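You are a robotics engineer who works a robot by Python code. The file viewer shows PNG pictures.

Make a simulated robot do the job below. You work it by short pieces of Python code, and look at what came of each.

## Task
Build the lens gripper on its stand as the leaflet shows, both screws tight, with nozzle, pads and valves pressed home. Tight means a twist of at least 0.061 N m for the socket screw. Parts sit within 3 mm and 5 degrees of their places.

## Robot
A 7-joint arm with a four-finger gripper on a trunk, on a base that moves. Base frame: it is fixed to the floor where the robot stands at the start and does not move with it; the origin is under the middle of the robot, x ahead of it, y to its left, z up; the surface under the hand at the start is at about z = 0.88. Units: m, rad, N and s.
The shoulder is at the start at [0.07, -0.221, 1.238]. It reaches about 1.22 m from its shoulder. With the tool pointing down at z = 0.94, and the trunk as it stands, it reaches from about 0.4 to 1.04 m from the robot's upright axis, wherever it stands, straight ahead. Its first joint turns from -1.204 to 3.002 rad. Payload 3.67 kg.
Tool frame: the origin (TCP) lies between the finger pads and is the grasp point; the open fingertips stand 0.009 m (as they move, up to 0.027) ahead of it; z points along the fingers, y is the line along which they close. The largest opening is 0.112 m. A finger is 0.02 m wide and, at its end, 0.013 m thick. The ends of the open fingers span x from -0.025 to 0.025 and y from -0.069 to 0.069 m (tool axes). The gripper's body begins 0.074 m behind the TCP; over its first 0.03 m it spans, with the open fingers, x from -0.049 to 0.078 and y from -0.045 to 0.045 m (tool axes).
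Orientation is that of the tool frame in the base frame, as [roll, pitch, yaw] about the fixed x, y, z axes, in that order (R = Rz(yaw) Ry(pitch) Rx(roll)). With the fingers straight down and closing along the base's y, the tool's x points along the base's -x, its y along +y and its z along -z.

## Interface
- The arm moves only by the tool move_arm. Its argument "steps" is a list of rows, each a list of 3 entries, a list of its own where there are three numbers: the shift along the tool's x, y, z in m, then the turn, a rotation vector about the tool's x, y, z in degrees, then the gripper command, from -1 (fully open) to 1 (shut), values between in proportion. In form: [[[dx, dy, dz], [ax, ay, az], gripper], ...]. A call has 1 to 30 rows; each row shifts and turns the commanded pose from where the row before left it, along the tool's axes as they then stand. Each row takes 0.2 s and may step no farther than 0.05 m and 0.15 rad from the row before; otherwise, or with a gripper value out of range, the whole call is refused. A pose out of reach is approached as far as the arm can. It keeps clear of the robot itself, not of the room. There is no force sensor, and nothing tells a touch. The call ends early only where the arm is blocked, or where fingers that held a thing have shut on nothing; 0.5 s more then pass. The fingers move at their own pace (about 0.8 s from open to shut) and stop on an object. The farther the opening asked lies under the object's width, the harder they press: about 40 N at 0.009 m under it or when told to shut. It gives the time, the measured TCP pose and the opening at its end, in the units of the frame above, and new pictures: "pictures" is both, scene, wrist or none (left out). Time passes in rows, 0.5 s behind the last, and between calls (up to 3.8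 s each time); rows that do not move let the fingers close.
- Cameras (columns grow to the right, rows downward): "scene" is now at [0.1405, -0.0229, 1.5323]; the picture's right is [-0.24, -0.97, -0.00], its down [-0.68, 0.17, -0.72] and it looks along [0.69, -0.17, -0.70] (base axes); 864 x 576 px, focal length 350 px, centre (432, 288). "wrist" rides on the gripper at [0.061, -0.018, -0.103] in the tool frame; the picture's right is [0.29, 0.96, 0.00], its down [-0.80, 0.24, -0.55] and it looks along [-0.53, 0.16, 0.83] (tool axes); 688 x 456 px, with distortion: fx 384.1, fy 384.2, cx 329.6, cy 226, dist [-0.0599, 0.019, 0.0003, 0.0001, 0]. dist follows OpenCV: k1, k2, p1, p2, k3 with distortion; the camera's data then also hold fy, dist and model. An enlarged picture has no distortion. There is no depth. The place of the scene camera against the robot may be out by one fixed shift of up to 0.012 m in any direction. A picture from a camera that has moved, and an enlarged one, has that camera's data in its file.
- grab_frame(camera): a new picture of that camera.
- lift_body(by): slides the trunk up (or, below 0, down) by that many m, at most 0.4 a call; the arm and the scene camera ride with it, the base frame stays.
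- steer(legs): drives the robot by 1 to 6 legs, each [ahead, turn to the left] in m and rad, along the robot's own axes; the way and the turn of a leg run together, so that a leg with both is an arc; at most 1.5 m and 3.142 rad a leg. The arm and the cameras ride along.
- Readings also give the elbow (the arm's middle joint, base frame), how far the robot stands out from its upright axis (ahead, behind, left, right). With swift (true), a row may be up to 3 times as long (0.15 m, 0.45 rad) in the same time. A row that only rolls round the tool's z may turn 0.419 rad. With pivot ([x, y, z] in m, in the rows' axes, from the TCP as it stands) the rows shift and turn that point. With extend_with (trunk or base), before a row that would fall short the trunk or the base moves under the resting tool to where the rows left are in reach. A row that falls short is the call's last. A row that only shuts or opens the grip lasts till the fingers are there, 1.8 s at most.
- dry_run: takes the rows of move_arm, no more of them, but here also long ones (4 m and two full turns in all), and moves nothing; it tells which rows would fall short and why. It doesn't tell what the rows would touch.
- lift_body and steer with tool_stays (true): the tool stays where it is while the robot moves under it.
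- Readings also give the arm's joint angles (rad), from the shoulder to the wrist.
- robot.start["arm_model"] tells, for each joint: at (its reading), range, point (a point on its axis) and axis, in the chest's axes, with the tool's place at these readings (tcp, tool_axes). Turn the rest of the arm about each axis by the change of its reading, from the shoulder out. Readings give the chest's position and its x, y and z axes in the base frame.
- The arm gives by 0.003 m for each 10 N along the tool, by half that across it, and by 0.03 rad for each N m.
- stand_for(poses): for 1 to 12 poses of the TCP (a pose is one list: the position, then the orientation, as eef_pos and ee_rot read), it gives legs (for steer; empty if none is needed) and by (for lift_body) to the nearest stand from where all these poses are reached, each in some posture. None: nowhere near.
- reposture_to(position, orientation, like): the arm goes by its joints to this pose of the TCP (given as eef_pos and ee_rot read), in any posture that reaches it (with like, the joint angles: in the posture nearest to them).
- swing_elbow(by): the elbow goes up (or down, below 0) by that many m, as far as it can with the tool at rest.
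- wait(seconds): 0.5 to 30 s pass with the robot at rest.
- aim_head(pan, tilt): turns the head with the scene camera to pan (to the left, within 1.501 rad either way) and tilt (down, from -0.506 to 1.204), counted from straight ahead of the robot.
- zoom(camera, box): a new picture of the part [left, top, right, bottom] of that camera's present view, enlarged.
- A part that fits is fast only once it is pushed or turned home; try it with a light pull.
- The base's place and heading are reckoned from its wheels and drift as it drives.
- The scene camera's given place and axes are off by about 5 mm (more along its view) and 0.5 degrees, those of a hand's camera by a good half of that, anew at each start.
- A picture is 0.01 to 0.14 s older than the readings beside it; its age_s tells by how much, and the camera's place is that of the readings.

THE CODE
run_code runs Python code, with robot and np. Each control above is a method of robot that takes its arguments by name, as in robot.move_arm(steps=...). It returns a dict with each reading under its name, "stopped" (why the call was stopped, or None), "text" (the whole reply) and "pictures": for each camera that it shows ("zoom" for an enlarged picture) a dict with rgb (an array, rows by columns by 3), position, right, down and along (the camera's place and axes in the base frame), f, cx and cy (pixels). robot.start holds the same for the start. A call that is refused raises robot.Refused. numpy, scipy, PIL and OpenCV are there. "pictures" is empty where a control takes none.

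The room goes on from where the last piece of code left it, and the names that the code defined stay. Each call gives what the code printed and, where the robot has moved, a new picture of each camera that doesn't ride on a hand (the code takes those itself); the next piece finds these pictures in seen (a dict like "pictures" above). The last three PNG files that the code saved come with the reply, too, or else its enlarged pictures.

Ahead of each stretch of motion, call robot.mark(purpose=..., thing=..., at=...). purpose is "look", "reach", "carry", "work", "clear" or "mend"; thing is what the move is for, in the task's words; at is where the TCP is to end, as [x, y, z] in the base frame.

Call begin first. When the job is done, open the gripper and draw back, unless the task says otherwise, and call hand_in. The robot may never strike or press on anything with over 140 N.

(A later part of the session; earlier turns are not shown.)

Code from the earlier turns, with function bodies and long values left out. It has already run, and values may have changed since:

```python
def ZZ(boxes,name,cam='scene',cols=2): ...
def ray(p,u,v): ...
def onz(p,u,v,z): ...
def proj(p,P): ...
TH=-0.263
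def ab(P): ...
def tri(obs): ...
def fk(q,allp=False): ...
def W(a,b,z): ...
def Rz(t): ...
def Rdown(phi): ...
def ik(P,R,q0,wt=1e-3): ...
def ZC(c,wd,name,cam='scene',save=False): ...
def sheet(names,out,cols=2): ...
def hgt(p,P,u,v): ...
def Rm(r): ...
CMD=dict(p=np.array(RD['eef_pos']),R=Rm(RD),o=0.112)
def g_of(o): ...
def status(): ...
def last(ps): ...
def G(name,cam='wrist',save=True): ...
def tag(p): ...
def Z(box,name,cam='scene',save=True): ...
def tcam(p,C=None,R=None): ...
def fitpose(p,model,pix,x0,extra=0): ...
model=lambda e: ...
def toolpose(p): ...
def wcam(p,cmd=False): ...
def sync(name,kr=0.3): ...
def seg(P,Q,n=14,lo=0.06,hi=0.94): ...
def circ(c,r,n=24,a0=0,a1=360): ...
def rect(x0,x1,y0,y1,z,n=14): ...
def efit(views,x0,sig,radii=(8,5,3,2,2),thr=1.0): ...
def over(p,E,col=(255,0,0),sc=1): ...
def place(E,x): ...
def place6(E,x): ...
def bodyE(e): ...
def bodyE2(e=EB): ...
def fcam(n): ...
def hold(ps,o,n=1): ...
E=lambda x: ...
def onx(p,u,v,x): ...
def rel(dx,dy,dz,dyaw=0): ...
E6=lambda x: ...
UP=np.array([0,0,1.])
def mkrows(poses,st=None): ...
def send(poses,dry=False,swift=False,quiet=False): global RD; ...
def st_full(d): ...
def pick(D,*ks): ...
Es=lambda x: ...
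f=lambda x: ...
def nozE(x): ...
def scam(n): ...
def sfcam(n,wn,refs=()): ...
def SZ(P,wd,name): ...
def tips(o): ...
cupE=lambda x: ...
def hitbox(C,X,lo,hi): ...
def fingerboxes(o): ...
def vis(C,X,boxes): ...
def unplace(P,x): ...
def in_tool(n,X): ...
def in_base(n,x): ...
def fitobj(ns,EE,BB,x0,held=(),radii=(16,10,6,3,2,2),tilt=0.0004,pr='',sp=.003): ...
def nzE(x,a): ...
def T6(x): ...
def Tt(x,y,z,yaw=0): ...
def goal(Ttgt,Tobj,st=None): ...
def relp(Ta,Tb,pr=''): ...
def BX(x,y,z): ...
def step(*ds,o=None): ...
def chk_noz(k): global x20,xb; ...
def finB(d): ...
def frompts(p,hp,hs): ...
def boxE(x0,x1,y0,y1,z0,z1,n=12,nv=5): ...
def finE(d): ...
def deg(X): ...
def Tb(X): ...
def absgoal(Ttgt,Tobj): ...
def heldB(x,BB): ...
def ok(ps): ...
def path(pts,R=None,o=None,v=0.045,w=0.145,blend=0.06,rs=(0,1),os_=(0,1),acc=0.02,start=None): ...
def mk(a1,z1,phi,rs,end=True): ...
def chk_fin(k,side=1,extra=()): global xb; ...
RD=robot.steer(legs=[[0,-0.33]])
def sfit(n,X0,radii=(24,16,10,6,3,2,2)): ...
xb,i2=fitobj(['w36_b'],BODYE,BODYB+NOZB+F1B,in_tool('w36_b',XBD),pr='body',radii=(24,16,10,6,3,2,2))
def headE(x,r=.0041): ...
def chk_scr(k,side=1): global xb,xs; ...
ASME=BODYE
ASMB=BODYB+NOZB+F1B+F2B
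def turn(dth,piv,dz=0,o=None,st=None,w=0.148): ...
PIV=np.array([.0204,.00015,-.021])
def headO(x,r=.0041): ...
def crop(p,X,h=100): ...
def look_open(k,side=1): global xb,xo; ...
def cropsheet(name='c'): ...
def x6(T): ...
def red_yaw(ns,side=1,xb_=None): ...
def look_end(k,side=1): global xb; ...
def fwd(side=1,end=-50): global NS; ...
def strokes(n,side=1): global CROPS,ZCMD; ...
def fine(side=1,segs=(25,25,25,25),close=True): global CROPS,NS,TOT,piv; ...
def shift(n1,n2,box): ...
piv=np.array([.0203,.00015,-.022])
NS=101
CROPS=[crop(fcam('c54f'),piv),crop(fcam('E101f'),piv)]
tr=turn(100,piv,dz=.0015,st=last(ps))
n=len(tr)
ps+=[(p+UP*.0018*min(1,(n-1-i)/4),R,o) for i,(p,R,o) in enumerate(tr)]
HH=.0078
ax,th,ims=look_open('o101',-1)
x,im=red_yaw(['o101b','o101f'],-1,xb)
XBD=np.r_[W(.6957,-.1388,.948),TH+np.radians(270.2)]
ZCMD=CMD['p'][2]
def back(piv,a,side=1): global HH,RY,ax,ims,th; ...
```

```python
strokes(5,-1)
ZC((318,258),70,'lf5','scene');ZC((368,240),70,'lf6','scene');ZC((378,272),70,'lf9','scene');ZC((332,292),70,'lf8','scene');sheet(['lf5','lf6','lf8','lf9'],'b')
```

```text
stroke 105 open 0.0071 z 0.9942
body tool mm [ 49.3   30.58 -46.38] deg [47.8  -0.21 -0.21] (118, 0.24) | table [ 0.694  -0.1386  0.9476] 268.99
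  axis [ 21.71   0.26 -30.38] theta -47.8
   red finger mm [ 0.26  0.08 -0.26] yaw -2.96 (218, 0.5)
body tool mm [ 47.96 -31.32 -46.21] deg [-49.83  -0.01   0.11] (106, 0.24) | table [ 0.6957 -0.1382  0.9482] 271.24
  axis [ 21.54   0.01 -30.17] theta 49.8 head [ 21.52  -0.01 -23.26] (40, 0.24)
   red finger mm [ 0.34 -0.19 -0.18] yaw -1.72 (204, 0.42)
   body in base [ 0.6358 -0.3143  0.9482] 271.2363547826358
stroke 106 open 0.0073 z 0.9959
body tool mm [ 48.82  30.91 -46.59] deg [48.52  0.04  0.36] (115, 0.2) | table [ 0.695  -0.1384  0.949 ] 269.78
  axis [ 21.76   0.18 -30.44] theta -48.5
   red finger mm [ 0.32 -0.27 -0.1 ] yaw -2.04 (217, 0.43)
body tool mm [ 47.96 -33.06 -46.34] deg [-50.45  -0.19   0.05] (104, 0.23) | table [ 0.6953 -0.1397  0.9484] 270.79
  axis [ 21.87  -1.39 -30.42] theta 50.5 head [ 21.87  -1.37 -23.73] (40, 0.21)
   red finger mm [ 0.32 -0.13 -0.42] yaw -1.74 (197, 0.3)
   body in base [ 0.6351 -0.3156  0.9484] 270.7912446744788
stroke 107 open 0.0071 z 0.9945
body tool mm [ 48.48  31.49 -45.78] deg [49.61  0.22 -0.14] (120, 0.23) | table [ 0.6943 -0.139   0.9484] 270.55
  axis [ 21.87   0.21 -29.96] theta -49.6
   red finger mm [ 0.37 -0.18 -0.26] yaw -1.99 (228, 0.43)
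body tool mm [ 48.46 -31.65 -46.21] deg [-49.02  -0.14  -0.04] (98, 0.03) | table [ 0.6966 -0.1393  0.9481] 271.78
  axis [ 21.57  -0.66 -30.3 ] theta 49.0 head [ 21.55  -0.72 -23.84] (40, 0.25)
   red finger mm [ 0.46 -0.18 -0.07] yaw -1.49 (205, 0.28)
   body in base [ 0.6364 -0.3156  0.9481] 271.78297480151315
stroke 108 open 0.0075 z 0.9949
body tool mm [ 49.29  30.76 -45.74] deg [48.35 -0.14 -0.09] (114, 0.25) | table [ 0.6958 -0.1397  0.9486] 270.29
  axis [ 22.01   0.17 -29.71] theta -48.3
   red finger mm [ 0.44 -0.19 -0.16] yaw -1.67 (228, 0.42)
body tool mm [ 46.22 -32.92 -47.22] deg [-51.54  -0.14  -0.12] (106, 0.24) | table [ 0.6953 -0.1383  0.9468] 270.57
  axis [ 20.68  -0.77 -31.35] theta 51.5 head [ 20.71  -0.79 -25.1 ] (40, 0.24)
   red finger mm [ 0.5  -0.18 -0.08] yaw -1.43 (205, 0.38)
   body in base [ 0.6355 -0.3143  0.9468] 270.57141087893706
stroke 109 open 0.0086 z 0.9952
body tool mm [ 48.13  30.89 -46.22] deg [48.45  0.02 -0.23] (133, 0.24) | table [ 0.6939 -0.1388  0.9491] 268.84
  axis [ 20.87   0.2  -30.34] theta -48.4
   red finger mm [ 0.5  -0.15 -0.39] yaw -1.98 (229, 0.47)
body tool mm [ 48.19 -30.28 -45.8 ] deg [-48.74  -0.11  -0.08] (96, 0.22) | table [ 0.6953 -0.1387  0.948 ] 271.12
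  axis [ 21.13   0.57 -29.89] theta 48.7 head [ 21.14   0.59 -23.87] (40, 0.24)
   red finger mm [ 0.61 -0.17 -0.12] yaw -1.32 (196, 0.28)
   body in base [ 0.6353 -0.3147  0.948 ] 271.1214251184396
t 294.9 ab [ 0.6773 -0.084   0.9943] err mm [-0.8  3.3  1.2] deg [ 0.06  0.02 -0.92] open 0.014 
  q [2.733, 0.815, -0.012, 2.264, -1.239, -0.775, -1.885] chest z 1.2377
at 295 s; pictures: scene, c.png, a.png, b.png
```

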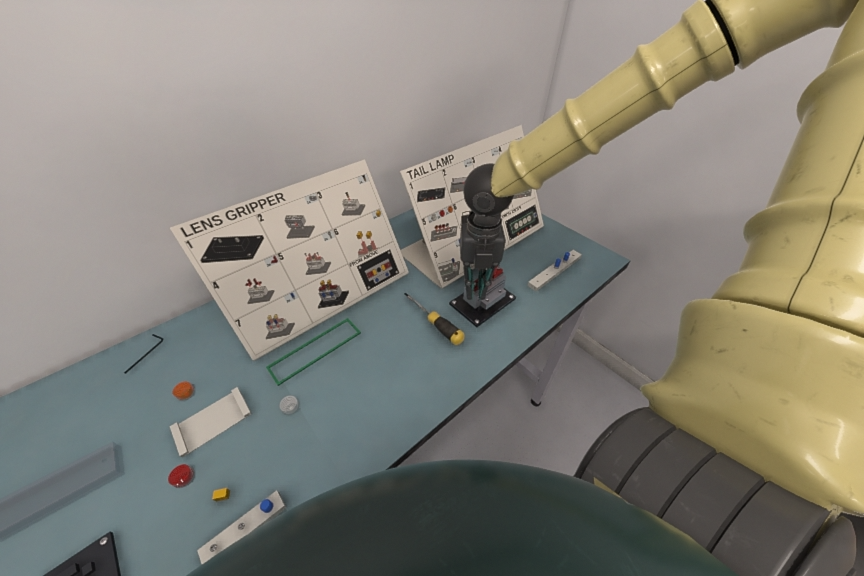

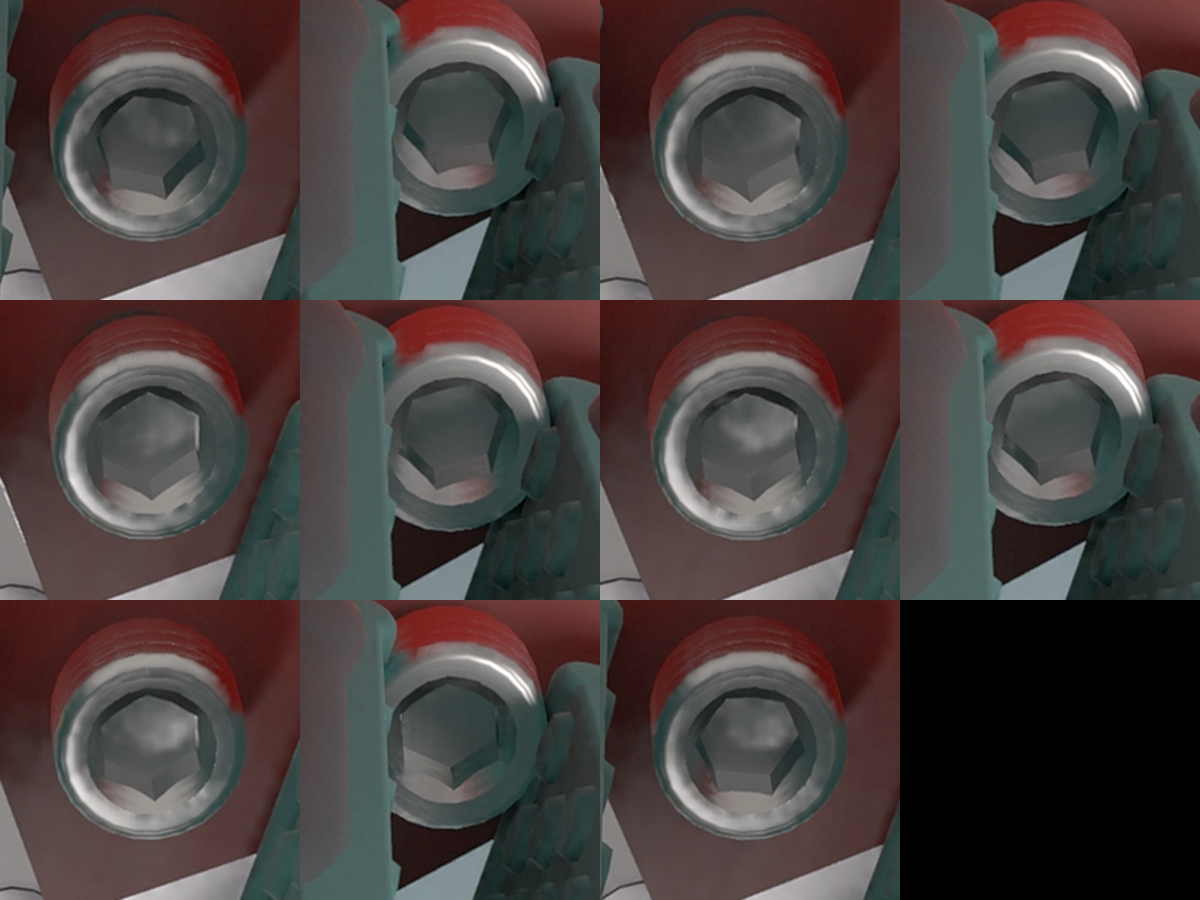

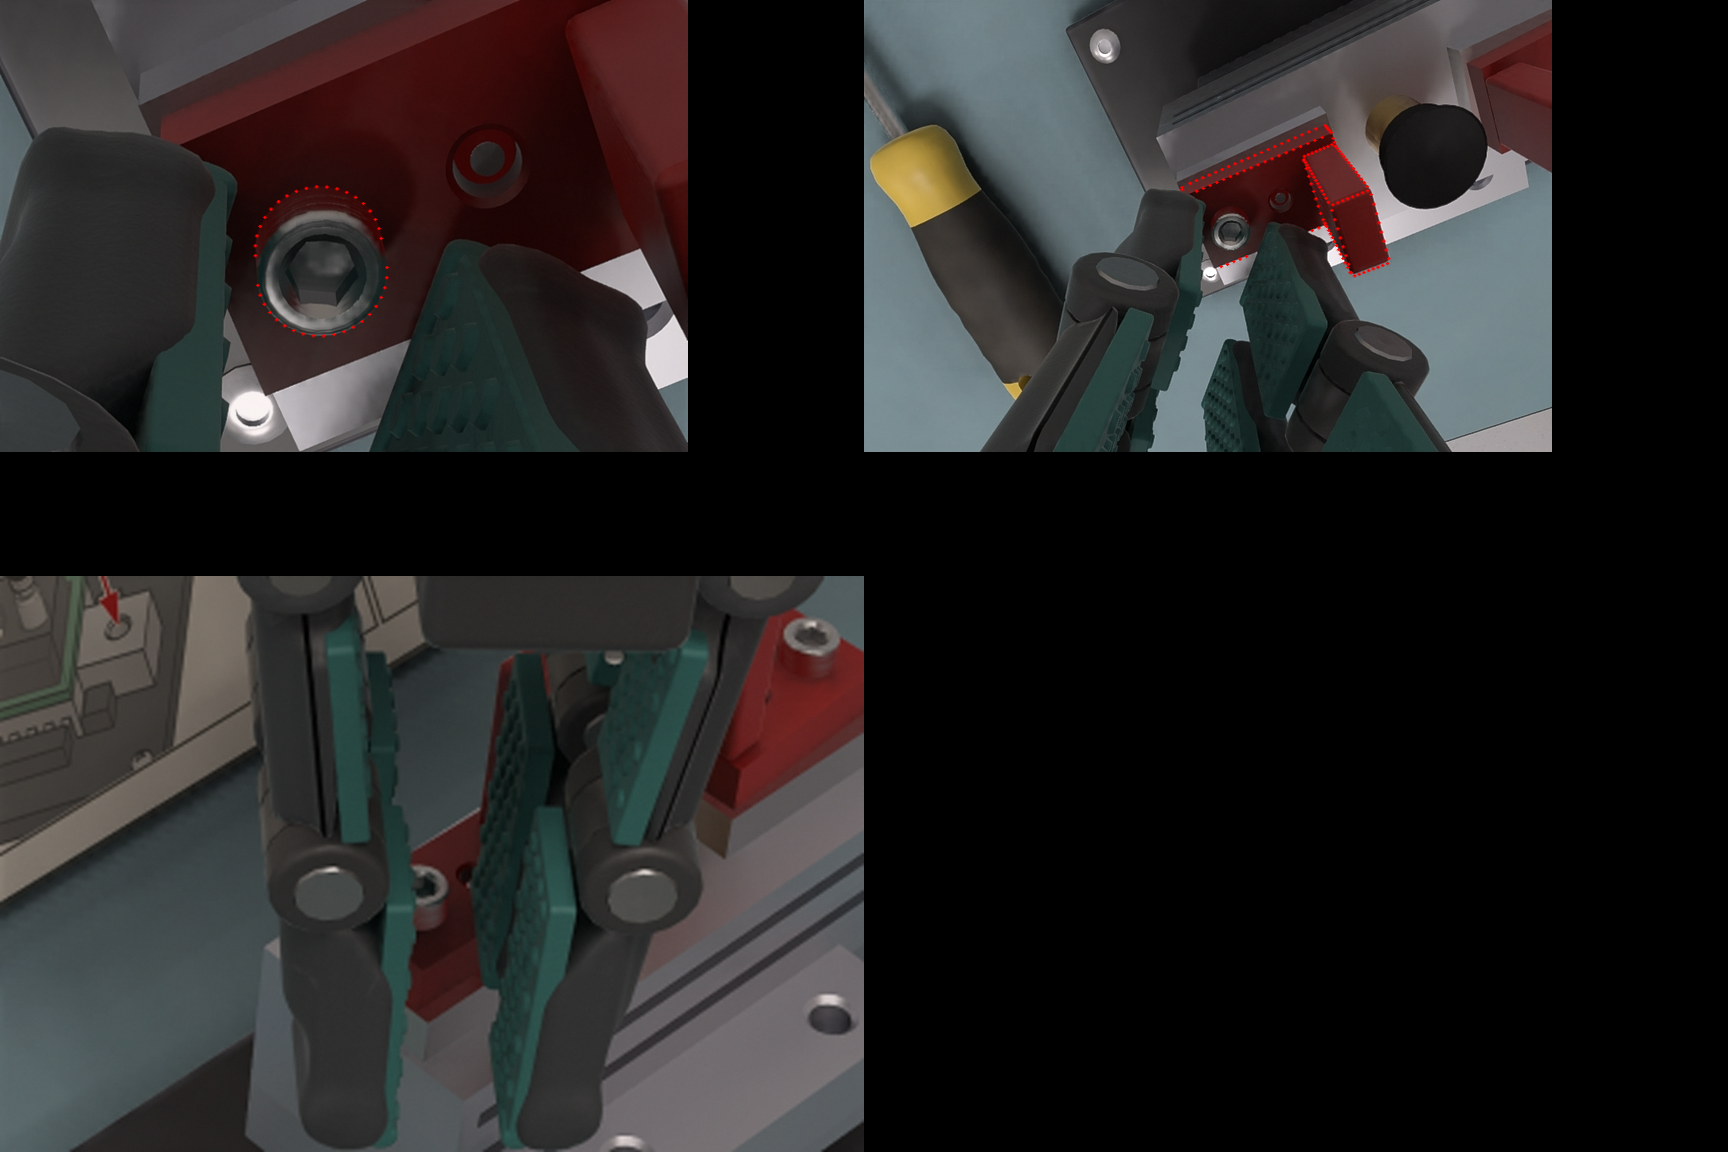

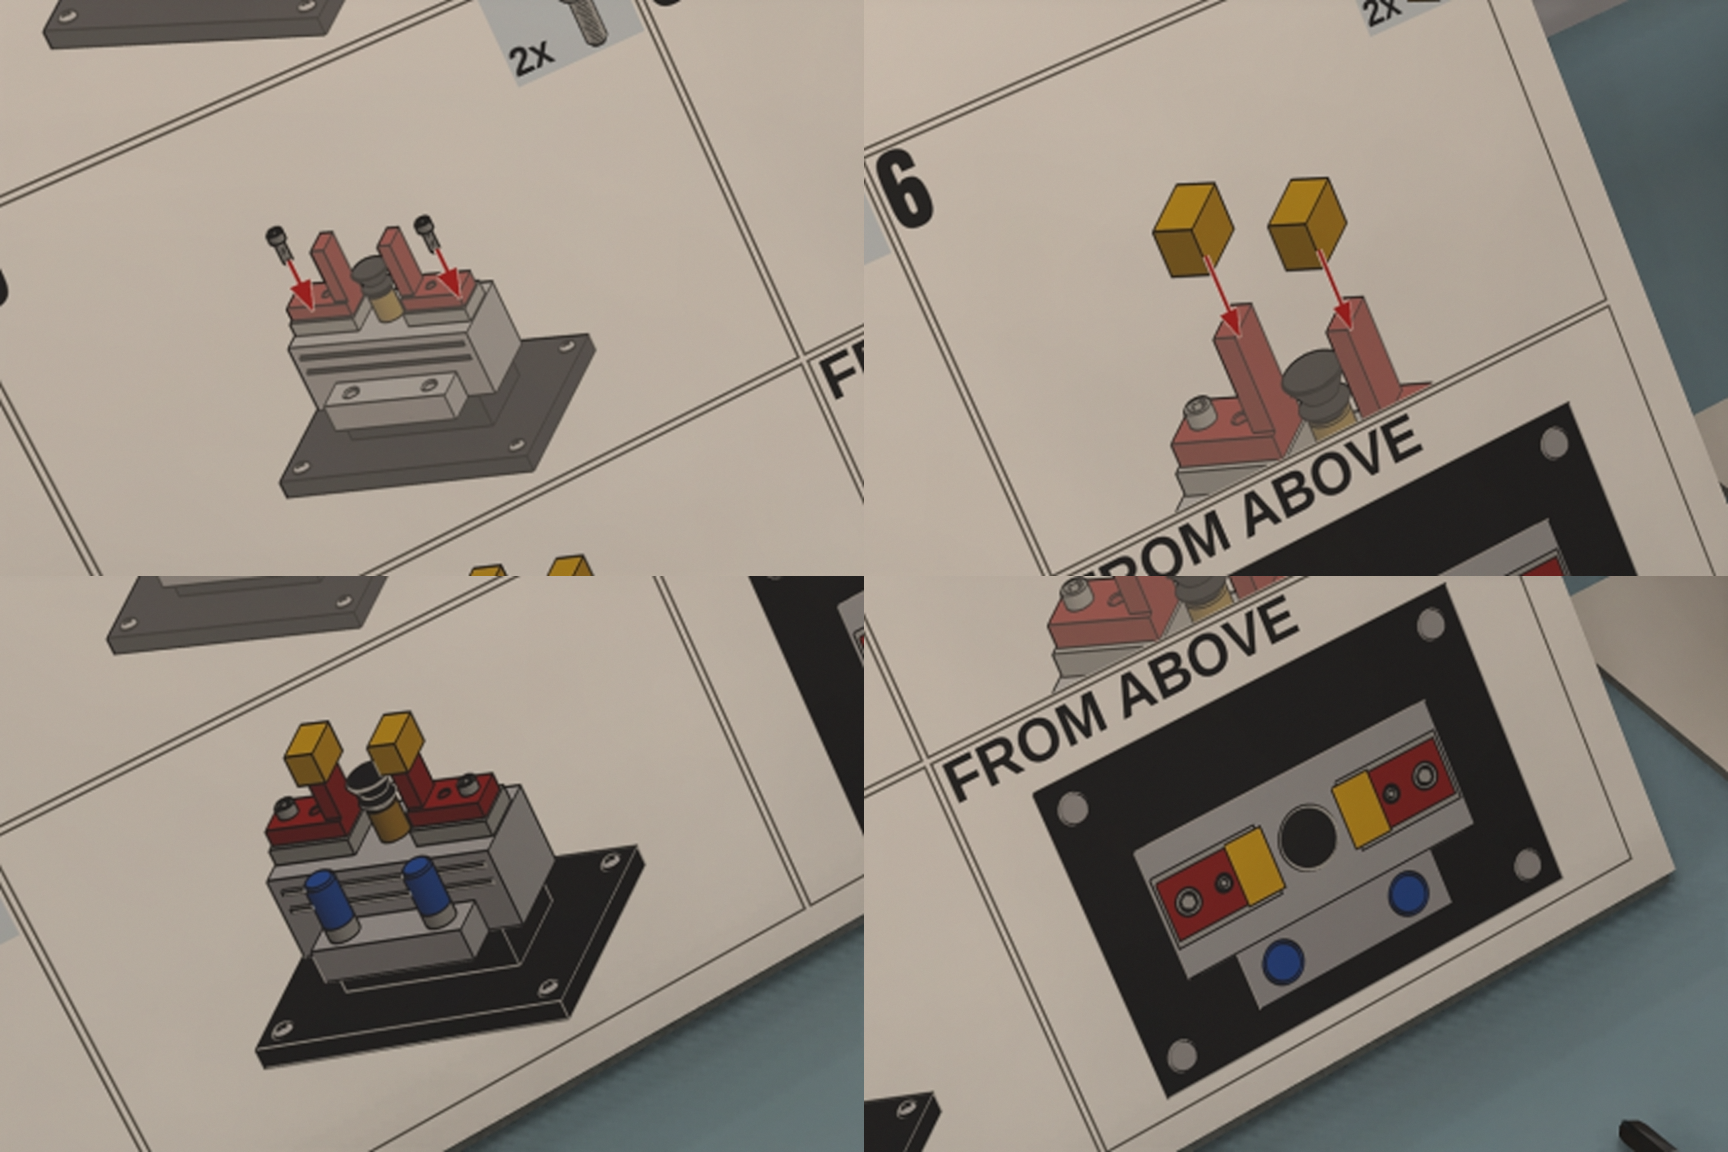

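```python
strokes(3,-1)
```

```text
stroke 110 open 0.0072 z 0.9955
body tool mm [ 47.83  31.09 -45.44] deg [48.92  0.12 -0.26] (139, 0.27) | table [ 0.6939 -0.1391  0.9492] 270.22
  axis [ 20.81   0.15 -29.63] theta -48.9
   red finger mm [ 0.19  0.11 -0.3 ] yaw -1.56 (221, 0.47)
body tool mm [ 47.13 -32.06 -44.88] deg [-50.37  -0.18  -0.12] (101, 0.2) | table [ 0.6962 -0.1383  0.9481] 271.22
  axis [ 20.95  -0.43 -29.03] theta 50.4 head [ 20.93  -0.41 -23.23] (40, 0.24)
   red finger mm [ 0.37  0.16 -0.08] yaw -1.11 (207, 0.26)
   body in base [ 0.6363 -0.3145  0.9481] 271.22353005460303
stroke 111 open 0.0072 z 0.9946
body tool mm [ 47.66  31.72 -45.5 ] deg [50.47 -0.21 -0.09] (144, 0.48) | table [ 0.6952 -0.1389  0.9497] 271.44
  axis [ 21.54   0.15 -29.42] theta -50.5
   red finger mm [ 0.16  0.03 -0.38] yaw -1.32 (209, 0.5)
body tool mm [ 46.22 -31.87 -47.07] deg [-49.37  -0.16  -0.11] (99, 0.04) | table [ 0.6955 -0.1383  0.9476] 271.5
  axis [ 19.49  -0.7  -31.21] theta 49.4 head [ 19.49  -0.72 -25.63] (40, 0.23)
   red finger mm [0.39 0.1  0.02] yaw -0.94 (204, 0.26)
   body in base [ 0.6356 -0.3143  0.9476] 271.5018246287215
stroke 112 open 0.0072 z 0.9951
body tool mm [ 47.32  31.66 -46.28] deg [49.56 -0.23 -0.  ] (111, 0.26) | table [ 0.6941 -0.1385  0.9488] 271.37
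  axis [ 20.72   0.53 -30.15] theta -49.6
   red finger mm [ 0.33  0.5  -0.11] yaw -1.85 (185, 0.51)
body tool mm [ 49.17 -31.28 -46.64] deg [-50.1    0.14  -0.08] (110, 0.21) | table [ 0.6957 -0.1381  0.9473] 271.78
  axis [ 22.85   0.14 -30.6 ] theta 50.1 head [ 22.86   0.08 -25.24] (40, 0.23)
   red finger mm [ 0.35  0.08 -0.15] yaw -0.21 (207, 0.31)
   body in base [ 0.6359 -0.3142  0.9473] 271.78100232409923
t 316.9 ab [ 0.6766 -0.0826  0.994 ] err mm [-0.8  5.4  0.6] deg [-0.01  0.23 -0.49] open 0.0145 
  q [2.733, 0.833, 0.0, 2.267, -1.26, -0.798, -1.902] chest z 1.2381
at 317 s; pictures: scene, c.png, a.png
```

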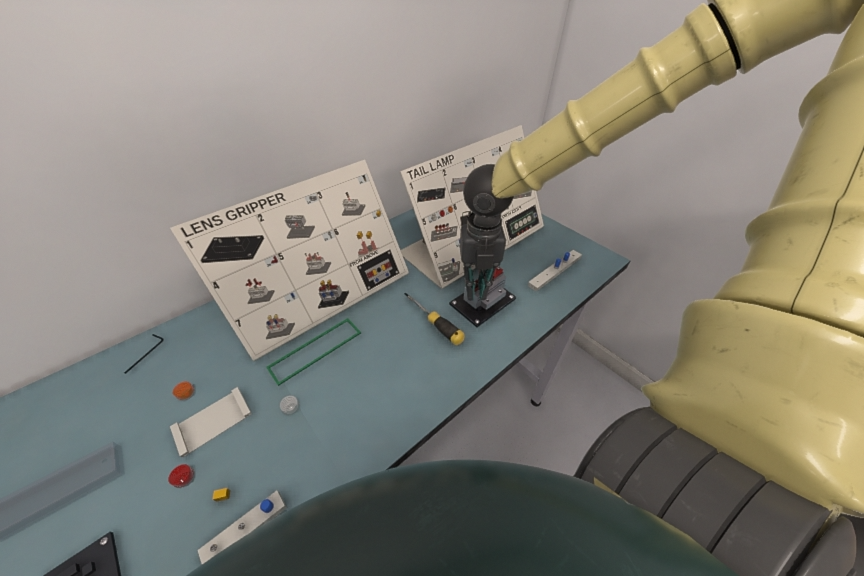

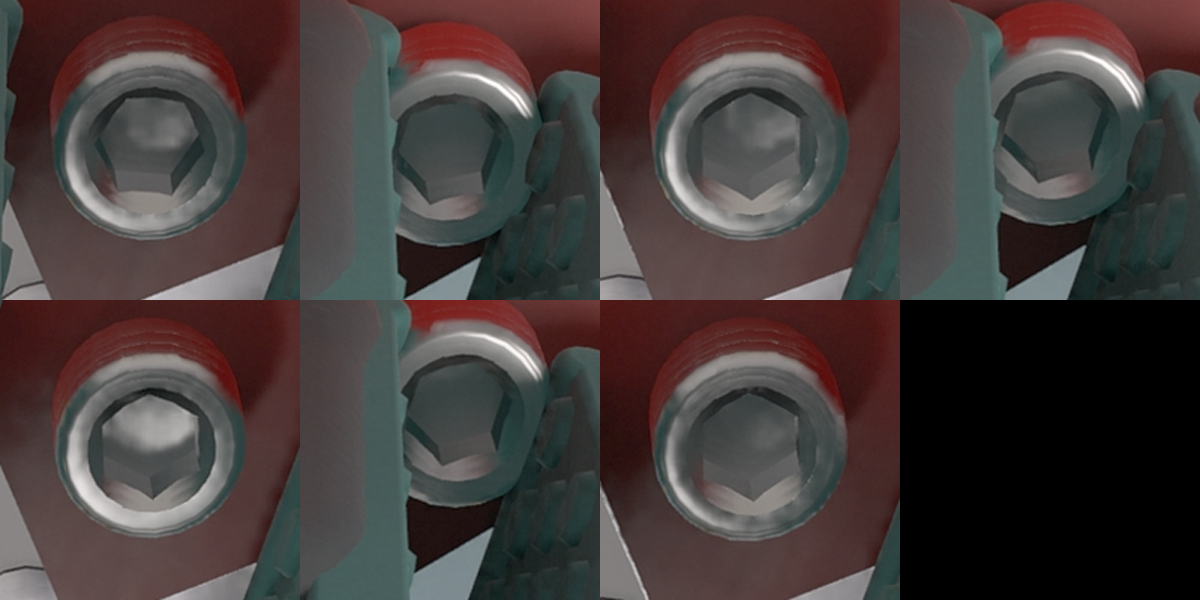

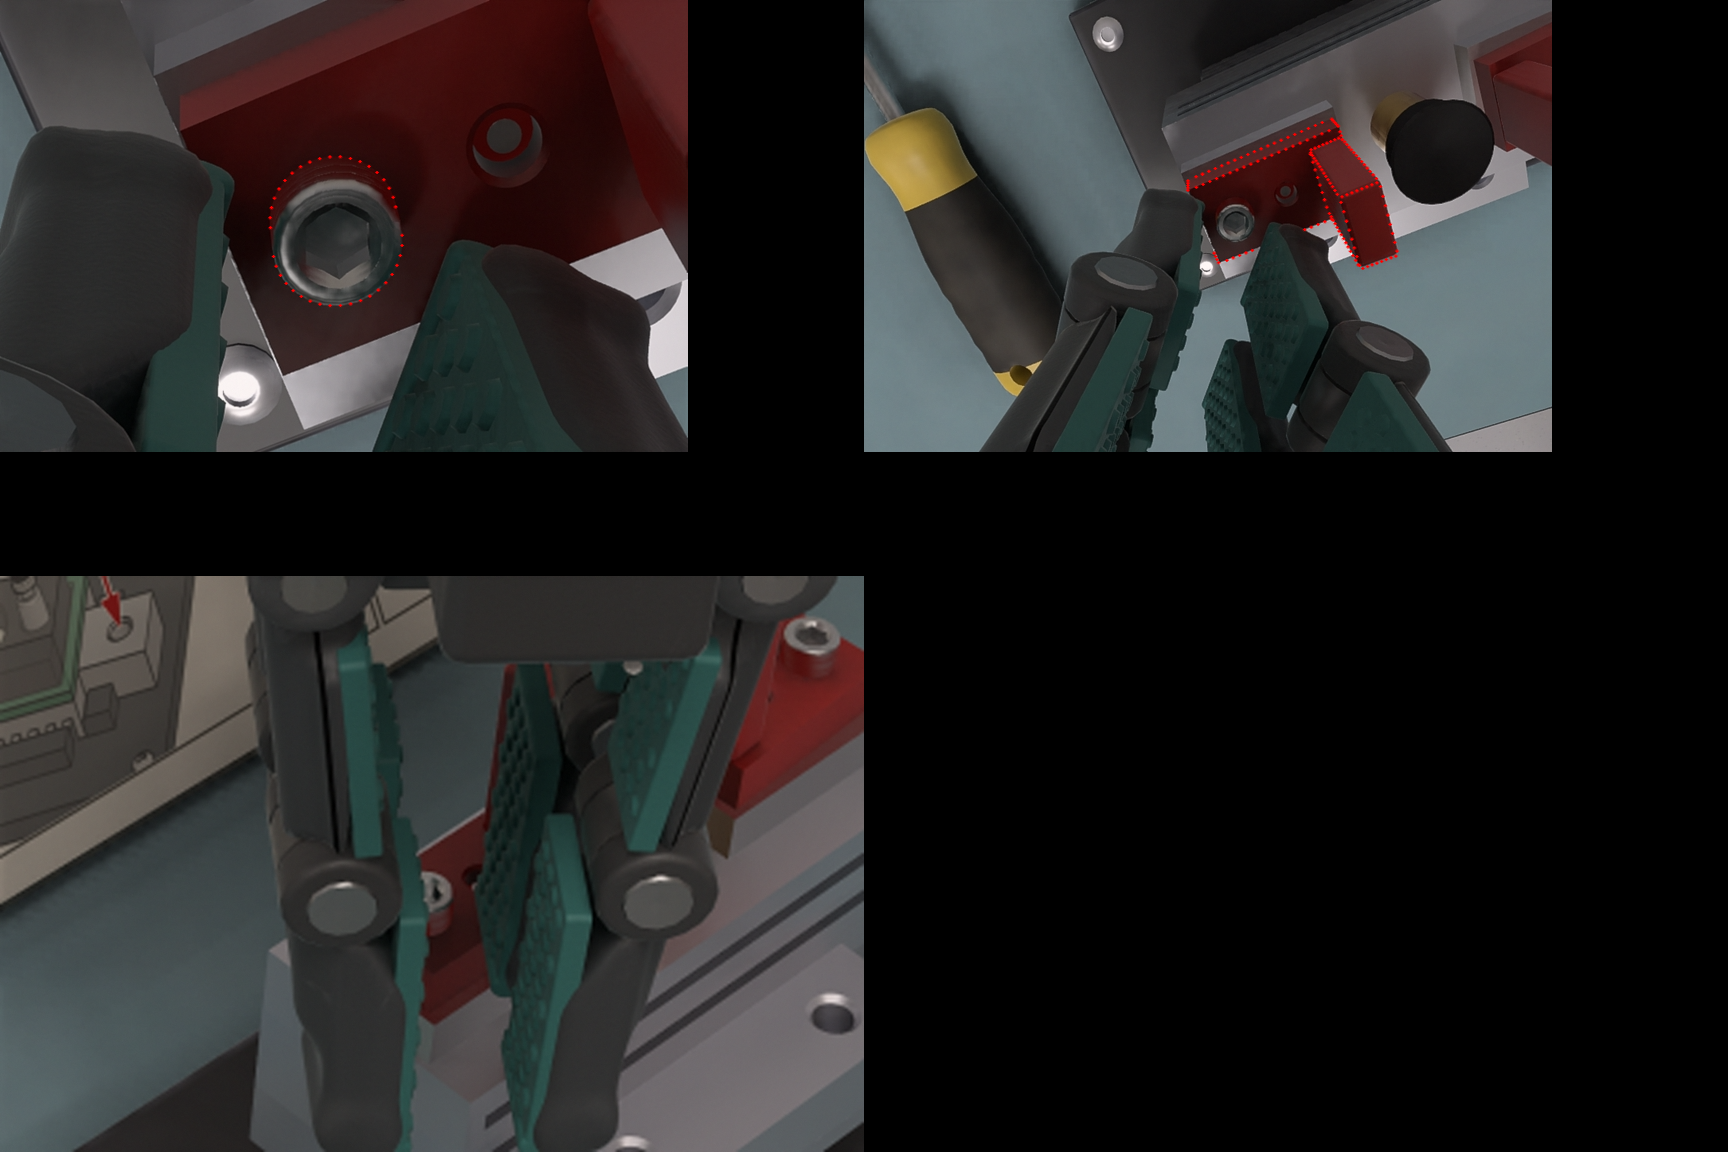

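```python
ZCMD+=0.6*(ax[2]+.0302)
fine(-1,segs=(50,50))
```

```text
turned 50 open 0.008
body tool mm [ 63.5   -0.51 -44.83] deg [-1.1   0.17  0.07] (102, 0.25) | table [ 0.6955 -0.1392  0.9478] 270.18
  axis [ 22.53   0.24 -28.77] theta 1.1
   red finger mm [ 0.42  0.04 -0.39] yaw 0.34 (202, 0.34)
turned 100 open 0.0071
body tool mm [ 49.23  31.26 -44.8 ] deg [49.11  0.19 -0.05] (115, 0.25) | table [ 0.6949 -0.139   0.9483] 270.74
  axis [ 22.38   0.21 -28.92] theta -49.1
   red finger mm [ 0.44 -0.02 -0.26] yaw -0.28 (228, 0.42)
at 321 s; pictures: scene, c.png, a.png
```

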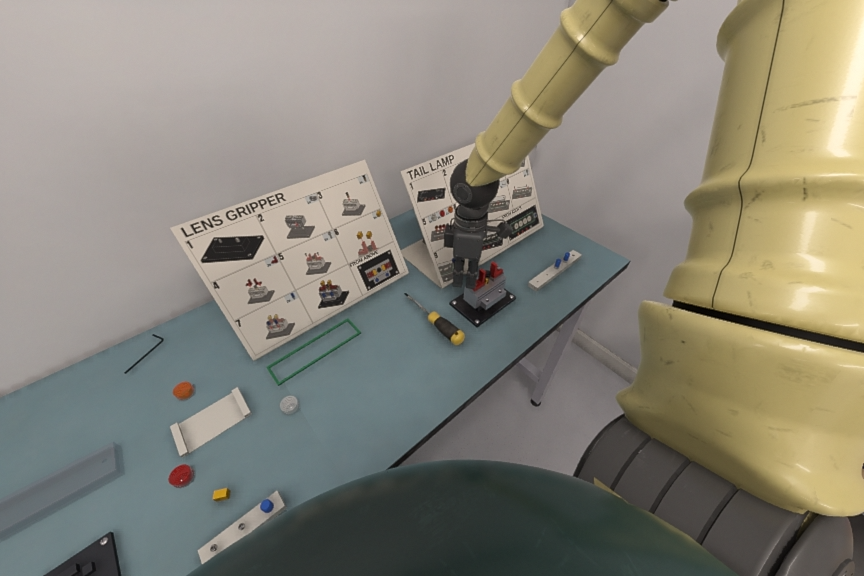

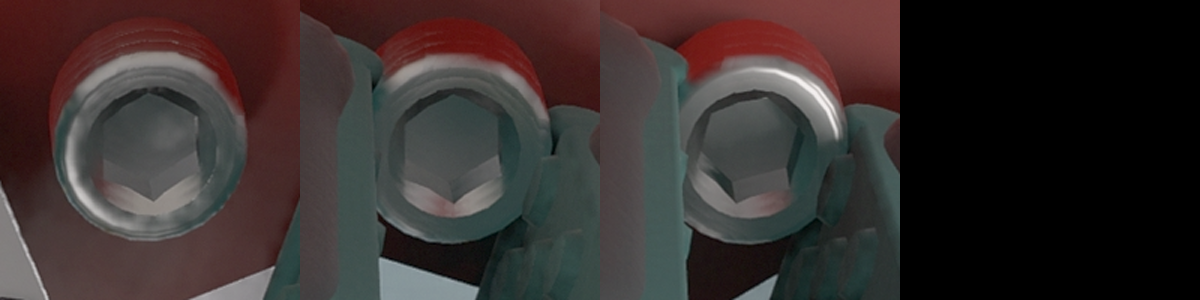

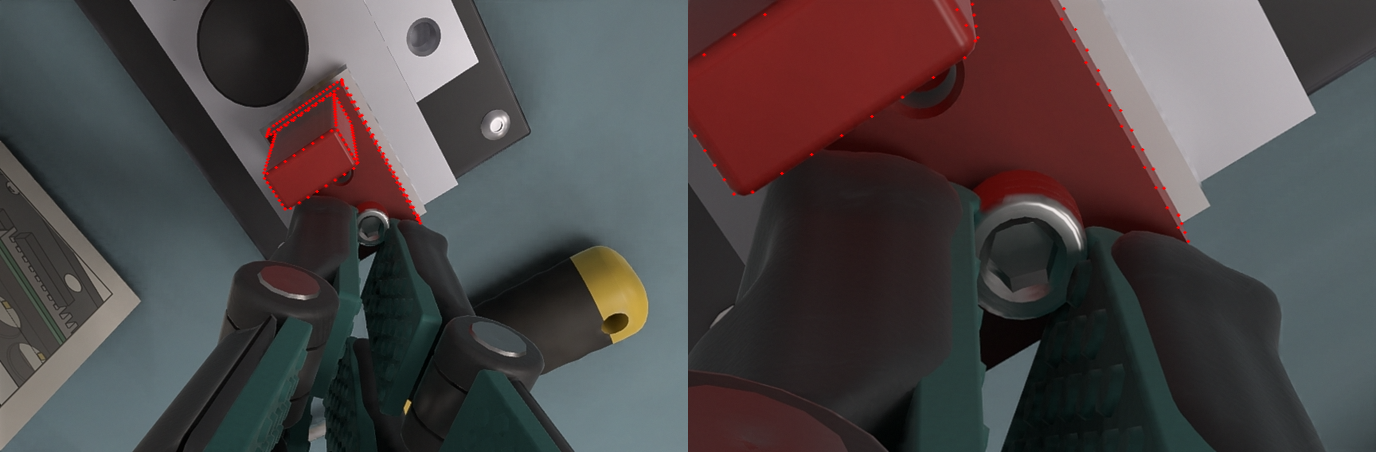

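```python
CMD['p']=CMD['p']
back(piv,100,-1)
ZCMD+=0.6*(ax[2]+.0302)+.0003
print(ZCMD)
fine(-1,segs=(20,20))
```

```text
body tool mm [ 47.47 -31.22 -44.95] deg [-49.72   0.13  -0.07] (97, 0.24) | table [ 0.6969 -0.139   0.9484] 272.11
  axis [ 20.94   0.02 -28.91] theta 49.7 head [ 21.    -0.02 -23.77] (39, 0.21)
   red finger mm [ 0.46 -0.17 -0.02] yaw 0.55 (196, 0.27)
   body in base [ 0.6368 -0.3154  0.9484] 272.1062829387044
0.9942270693337151
turned 20 open 0.0082
body tool mm [ 56.17 -20.6  -44.77] deg [-30.49  -0.1    0.12] (91, 0.23) | table [ 0.6956 -0.1388  0.9481] 270.98
  axis [ 20.87   0.23 -28.73] theta 30.5
   red finger mm [ 0.46 -0.09 -0.  ] yaw 0.68 (201, 0.26)
turned 40 open 0.008
body tool mm [ 61.27  -6.96 -44.46] deg [-10.02  -0.06  -0.22] (102, 0.24) | table [ 0.695  -0.1394  0.9479] 271.47
  axis [ 20.84   0.19 -28.62] theta 10.0
   red finger mm [ 0.16 -0.18 -0.21] yaw 0.87 (188, 0.51)
at 327 s; pictures: scene, c.png, a.png
```

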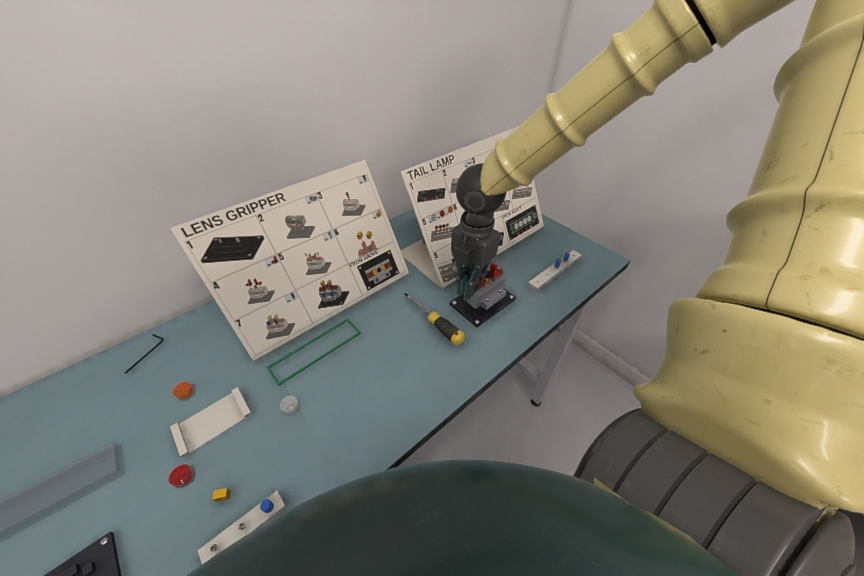

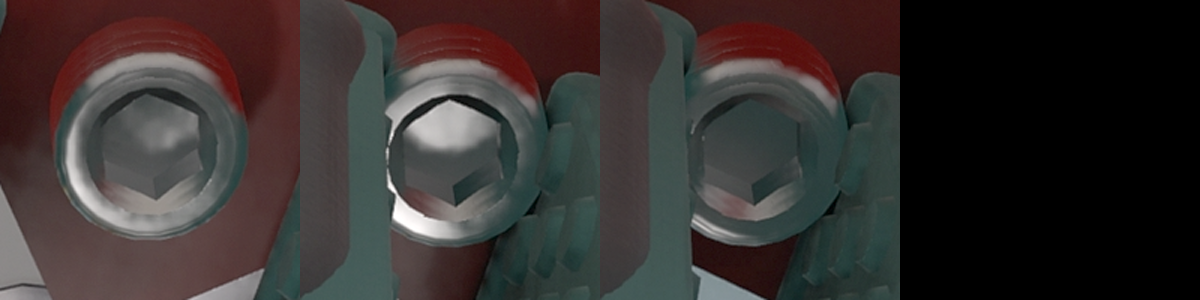

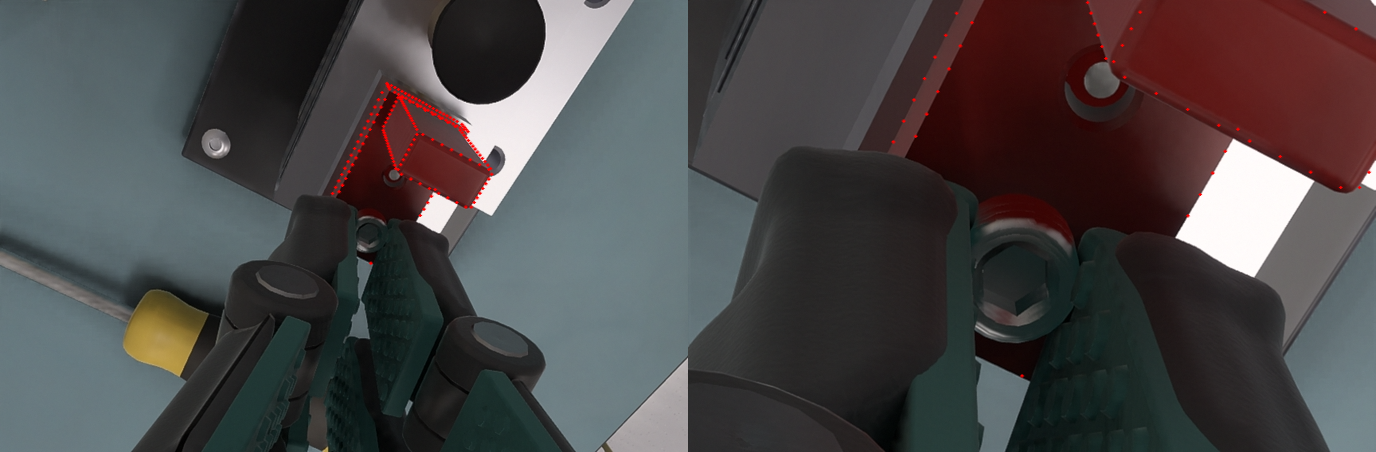

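```python
def fine2(side,segs,dz=0):
    global TOT,CROPS
    for a in segs:
        send(turn(-a,piv,dz=dz),quiet=True);dz=0;TOT+=a
        k='F%d_%d'%(NS,TOT);print('turned',TOT,'open',RD['opening'],'z',RD['eef_pos'][2]);y,t_,im=look_end(k,side);CROPS.append(crop(fcam(k+'f'),np.r_[piv[:2],-.0245]))
    cropsheet();sheet(im,'a')
ZCMD+=.0008
fine2(-1,(20,20),dz=.0008)
```

```text
turned 60 open 0.008 z 0.9934
body tool mm [ 61.1    6.4  -45.96] deg [ 8.39  0.03 -0.14] (96, 0.48) | table [ 0.695  -0.1386  0.9482] 270.02
  axis [ 20.5    0.41 -30.06] theta -8.4
   red finger mm [ 0.14  0.24 -0.07] yaw 0.67 (192, 0.75)
turned 80 open 0.008 z 0.9946
body tool mm [ 56.3   20.2  -46.79] deg [28.08  0.2  -0.32] (87, 0.24) | table [ 0.6948 -0.139   0.9475] 269.96
  axis [ 20.04   0.85 -31.06] theta -28.1
   red finger mm [ 0.29  0.53 -0.11] yaw -0.58 (155, 0.52)
at 329 s; pictures: scene, c.png, a.png
```

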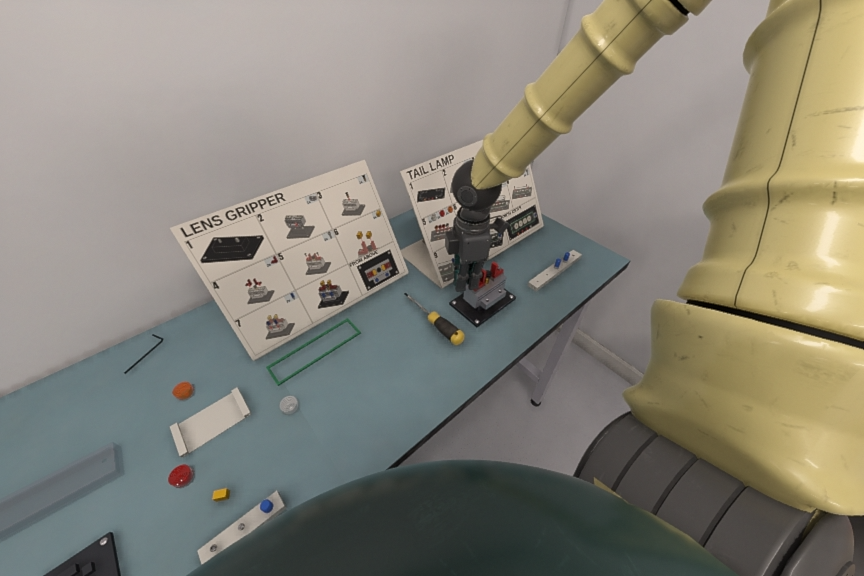

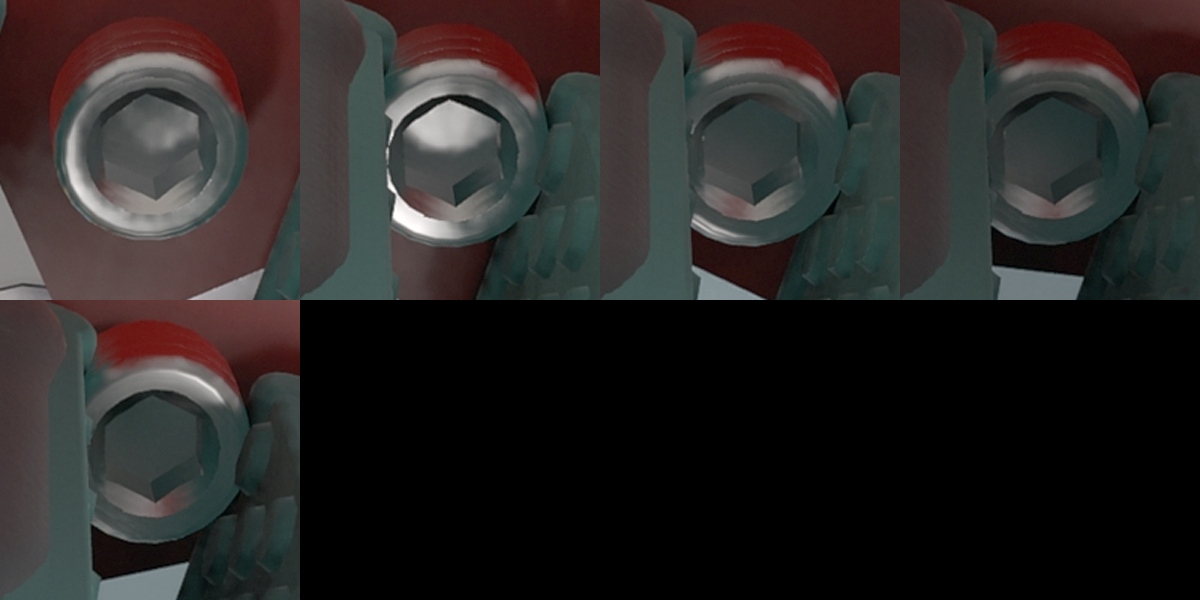

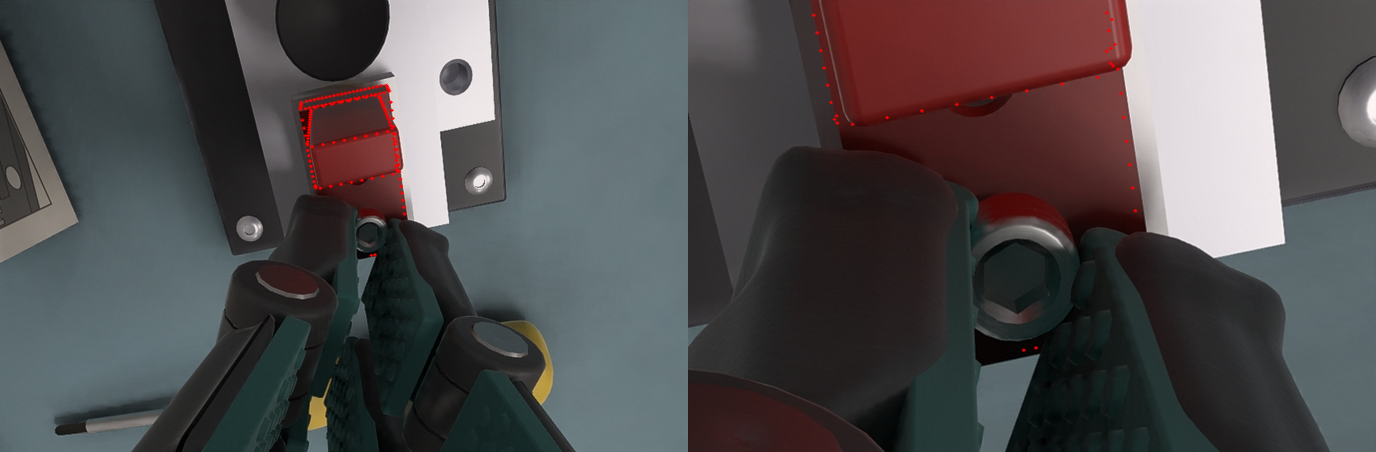

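```python
status()
SZ(XBD[:3]+BX(0,0,-10),90,'o1');SZ(XBD[:3]+BX(-41,0,20),30,'o2');ZC((340,130),400,'o3','wrist')
sheet(['o1','o2','o3'],'a')
```

```text
t 328.9 ab [ 0.704  -0.0797  0.9946] err mm [-0.5  3.3 -0.4] deg [ 0.43  0.07 -0.37] open 0.008 
  q [2.672, 0.586, -0.075, 2.217, -0.981, -0.578, -0.702] chest z 1.239
at 329 s; pictures: a.png
```

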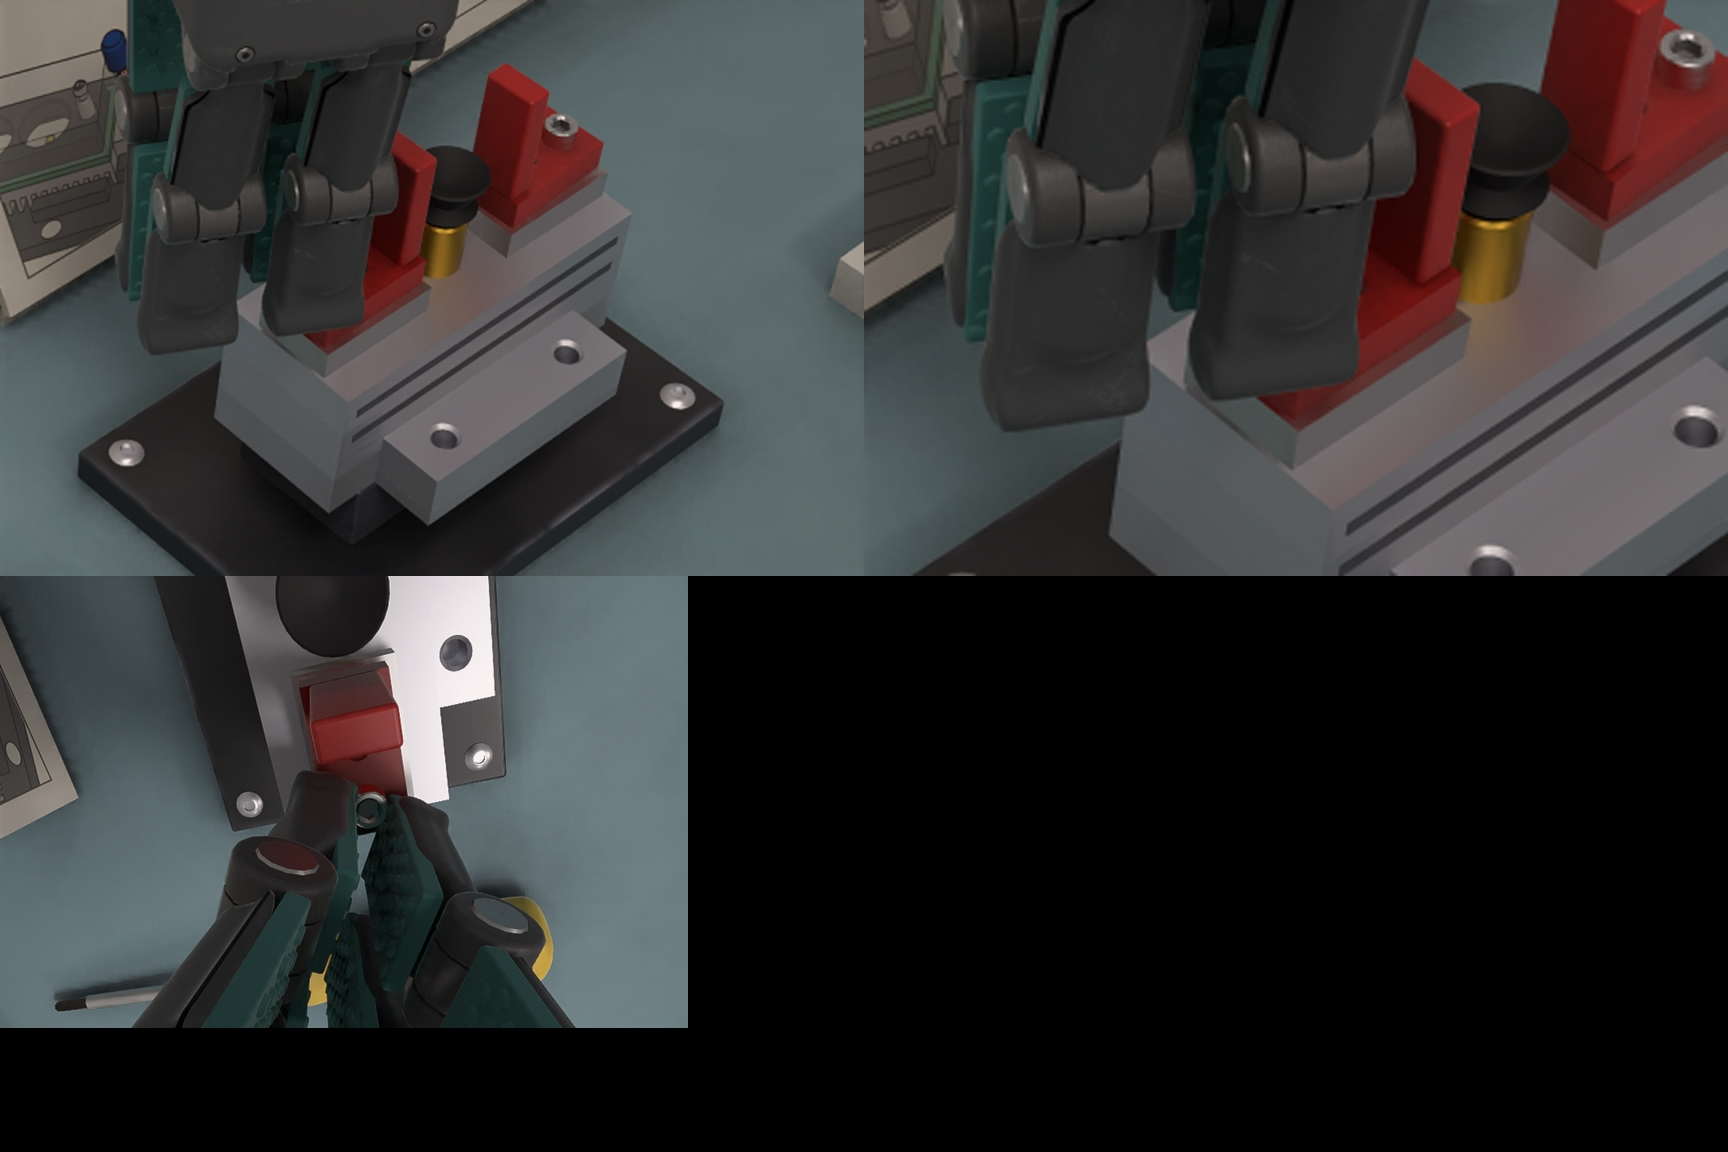

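```python
x_,_=fitobj(['o3'],ASME,ASMB,in_tool('o3',XBD),tilt=.03,radii=(8,6,3,2,2))
ZCMD-=.0008
fine2(-1,(20,),dz=-.0014)
```

```text
tool mm [ 56.71  20.13 -44.84] deg [28.47  1.25  0.94] (103, 0.02) | table [ 0.6946 -0.1394  0.9494] 270.35
turned 100 open 0.0088 z 0.9941
body tool mm [ 47.64  31.46 -44.44] deg [49.46 -0.13  0.16] (126, 0.29) | table [ 0.6942 -0.1387  0.9498] 270.93
  axis [ 21.04   0.33 -28.29] theta -49.5
   red finger mm [ 0.35 -0.02 -0.28] yaw -0.2 (203, 0.76)
at 330 s; pictures: scene, c.png, a.png
```

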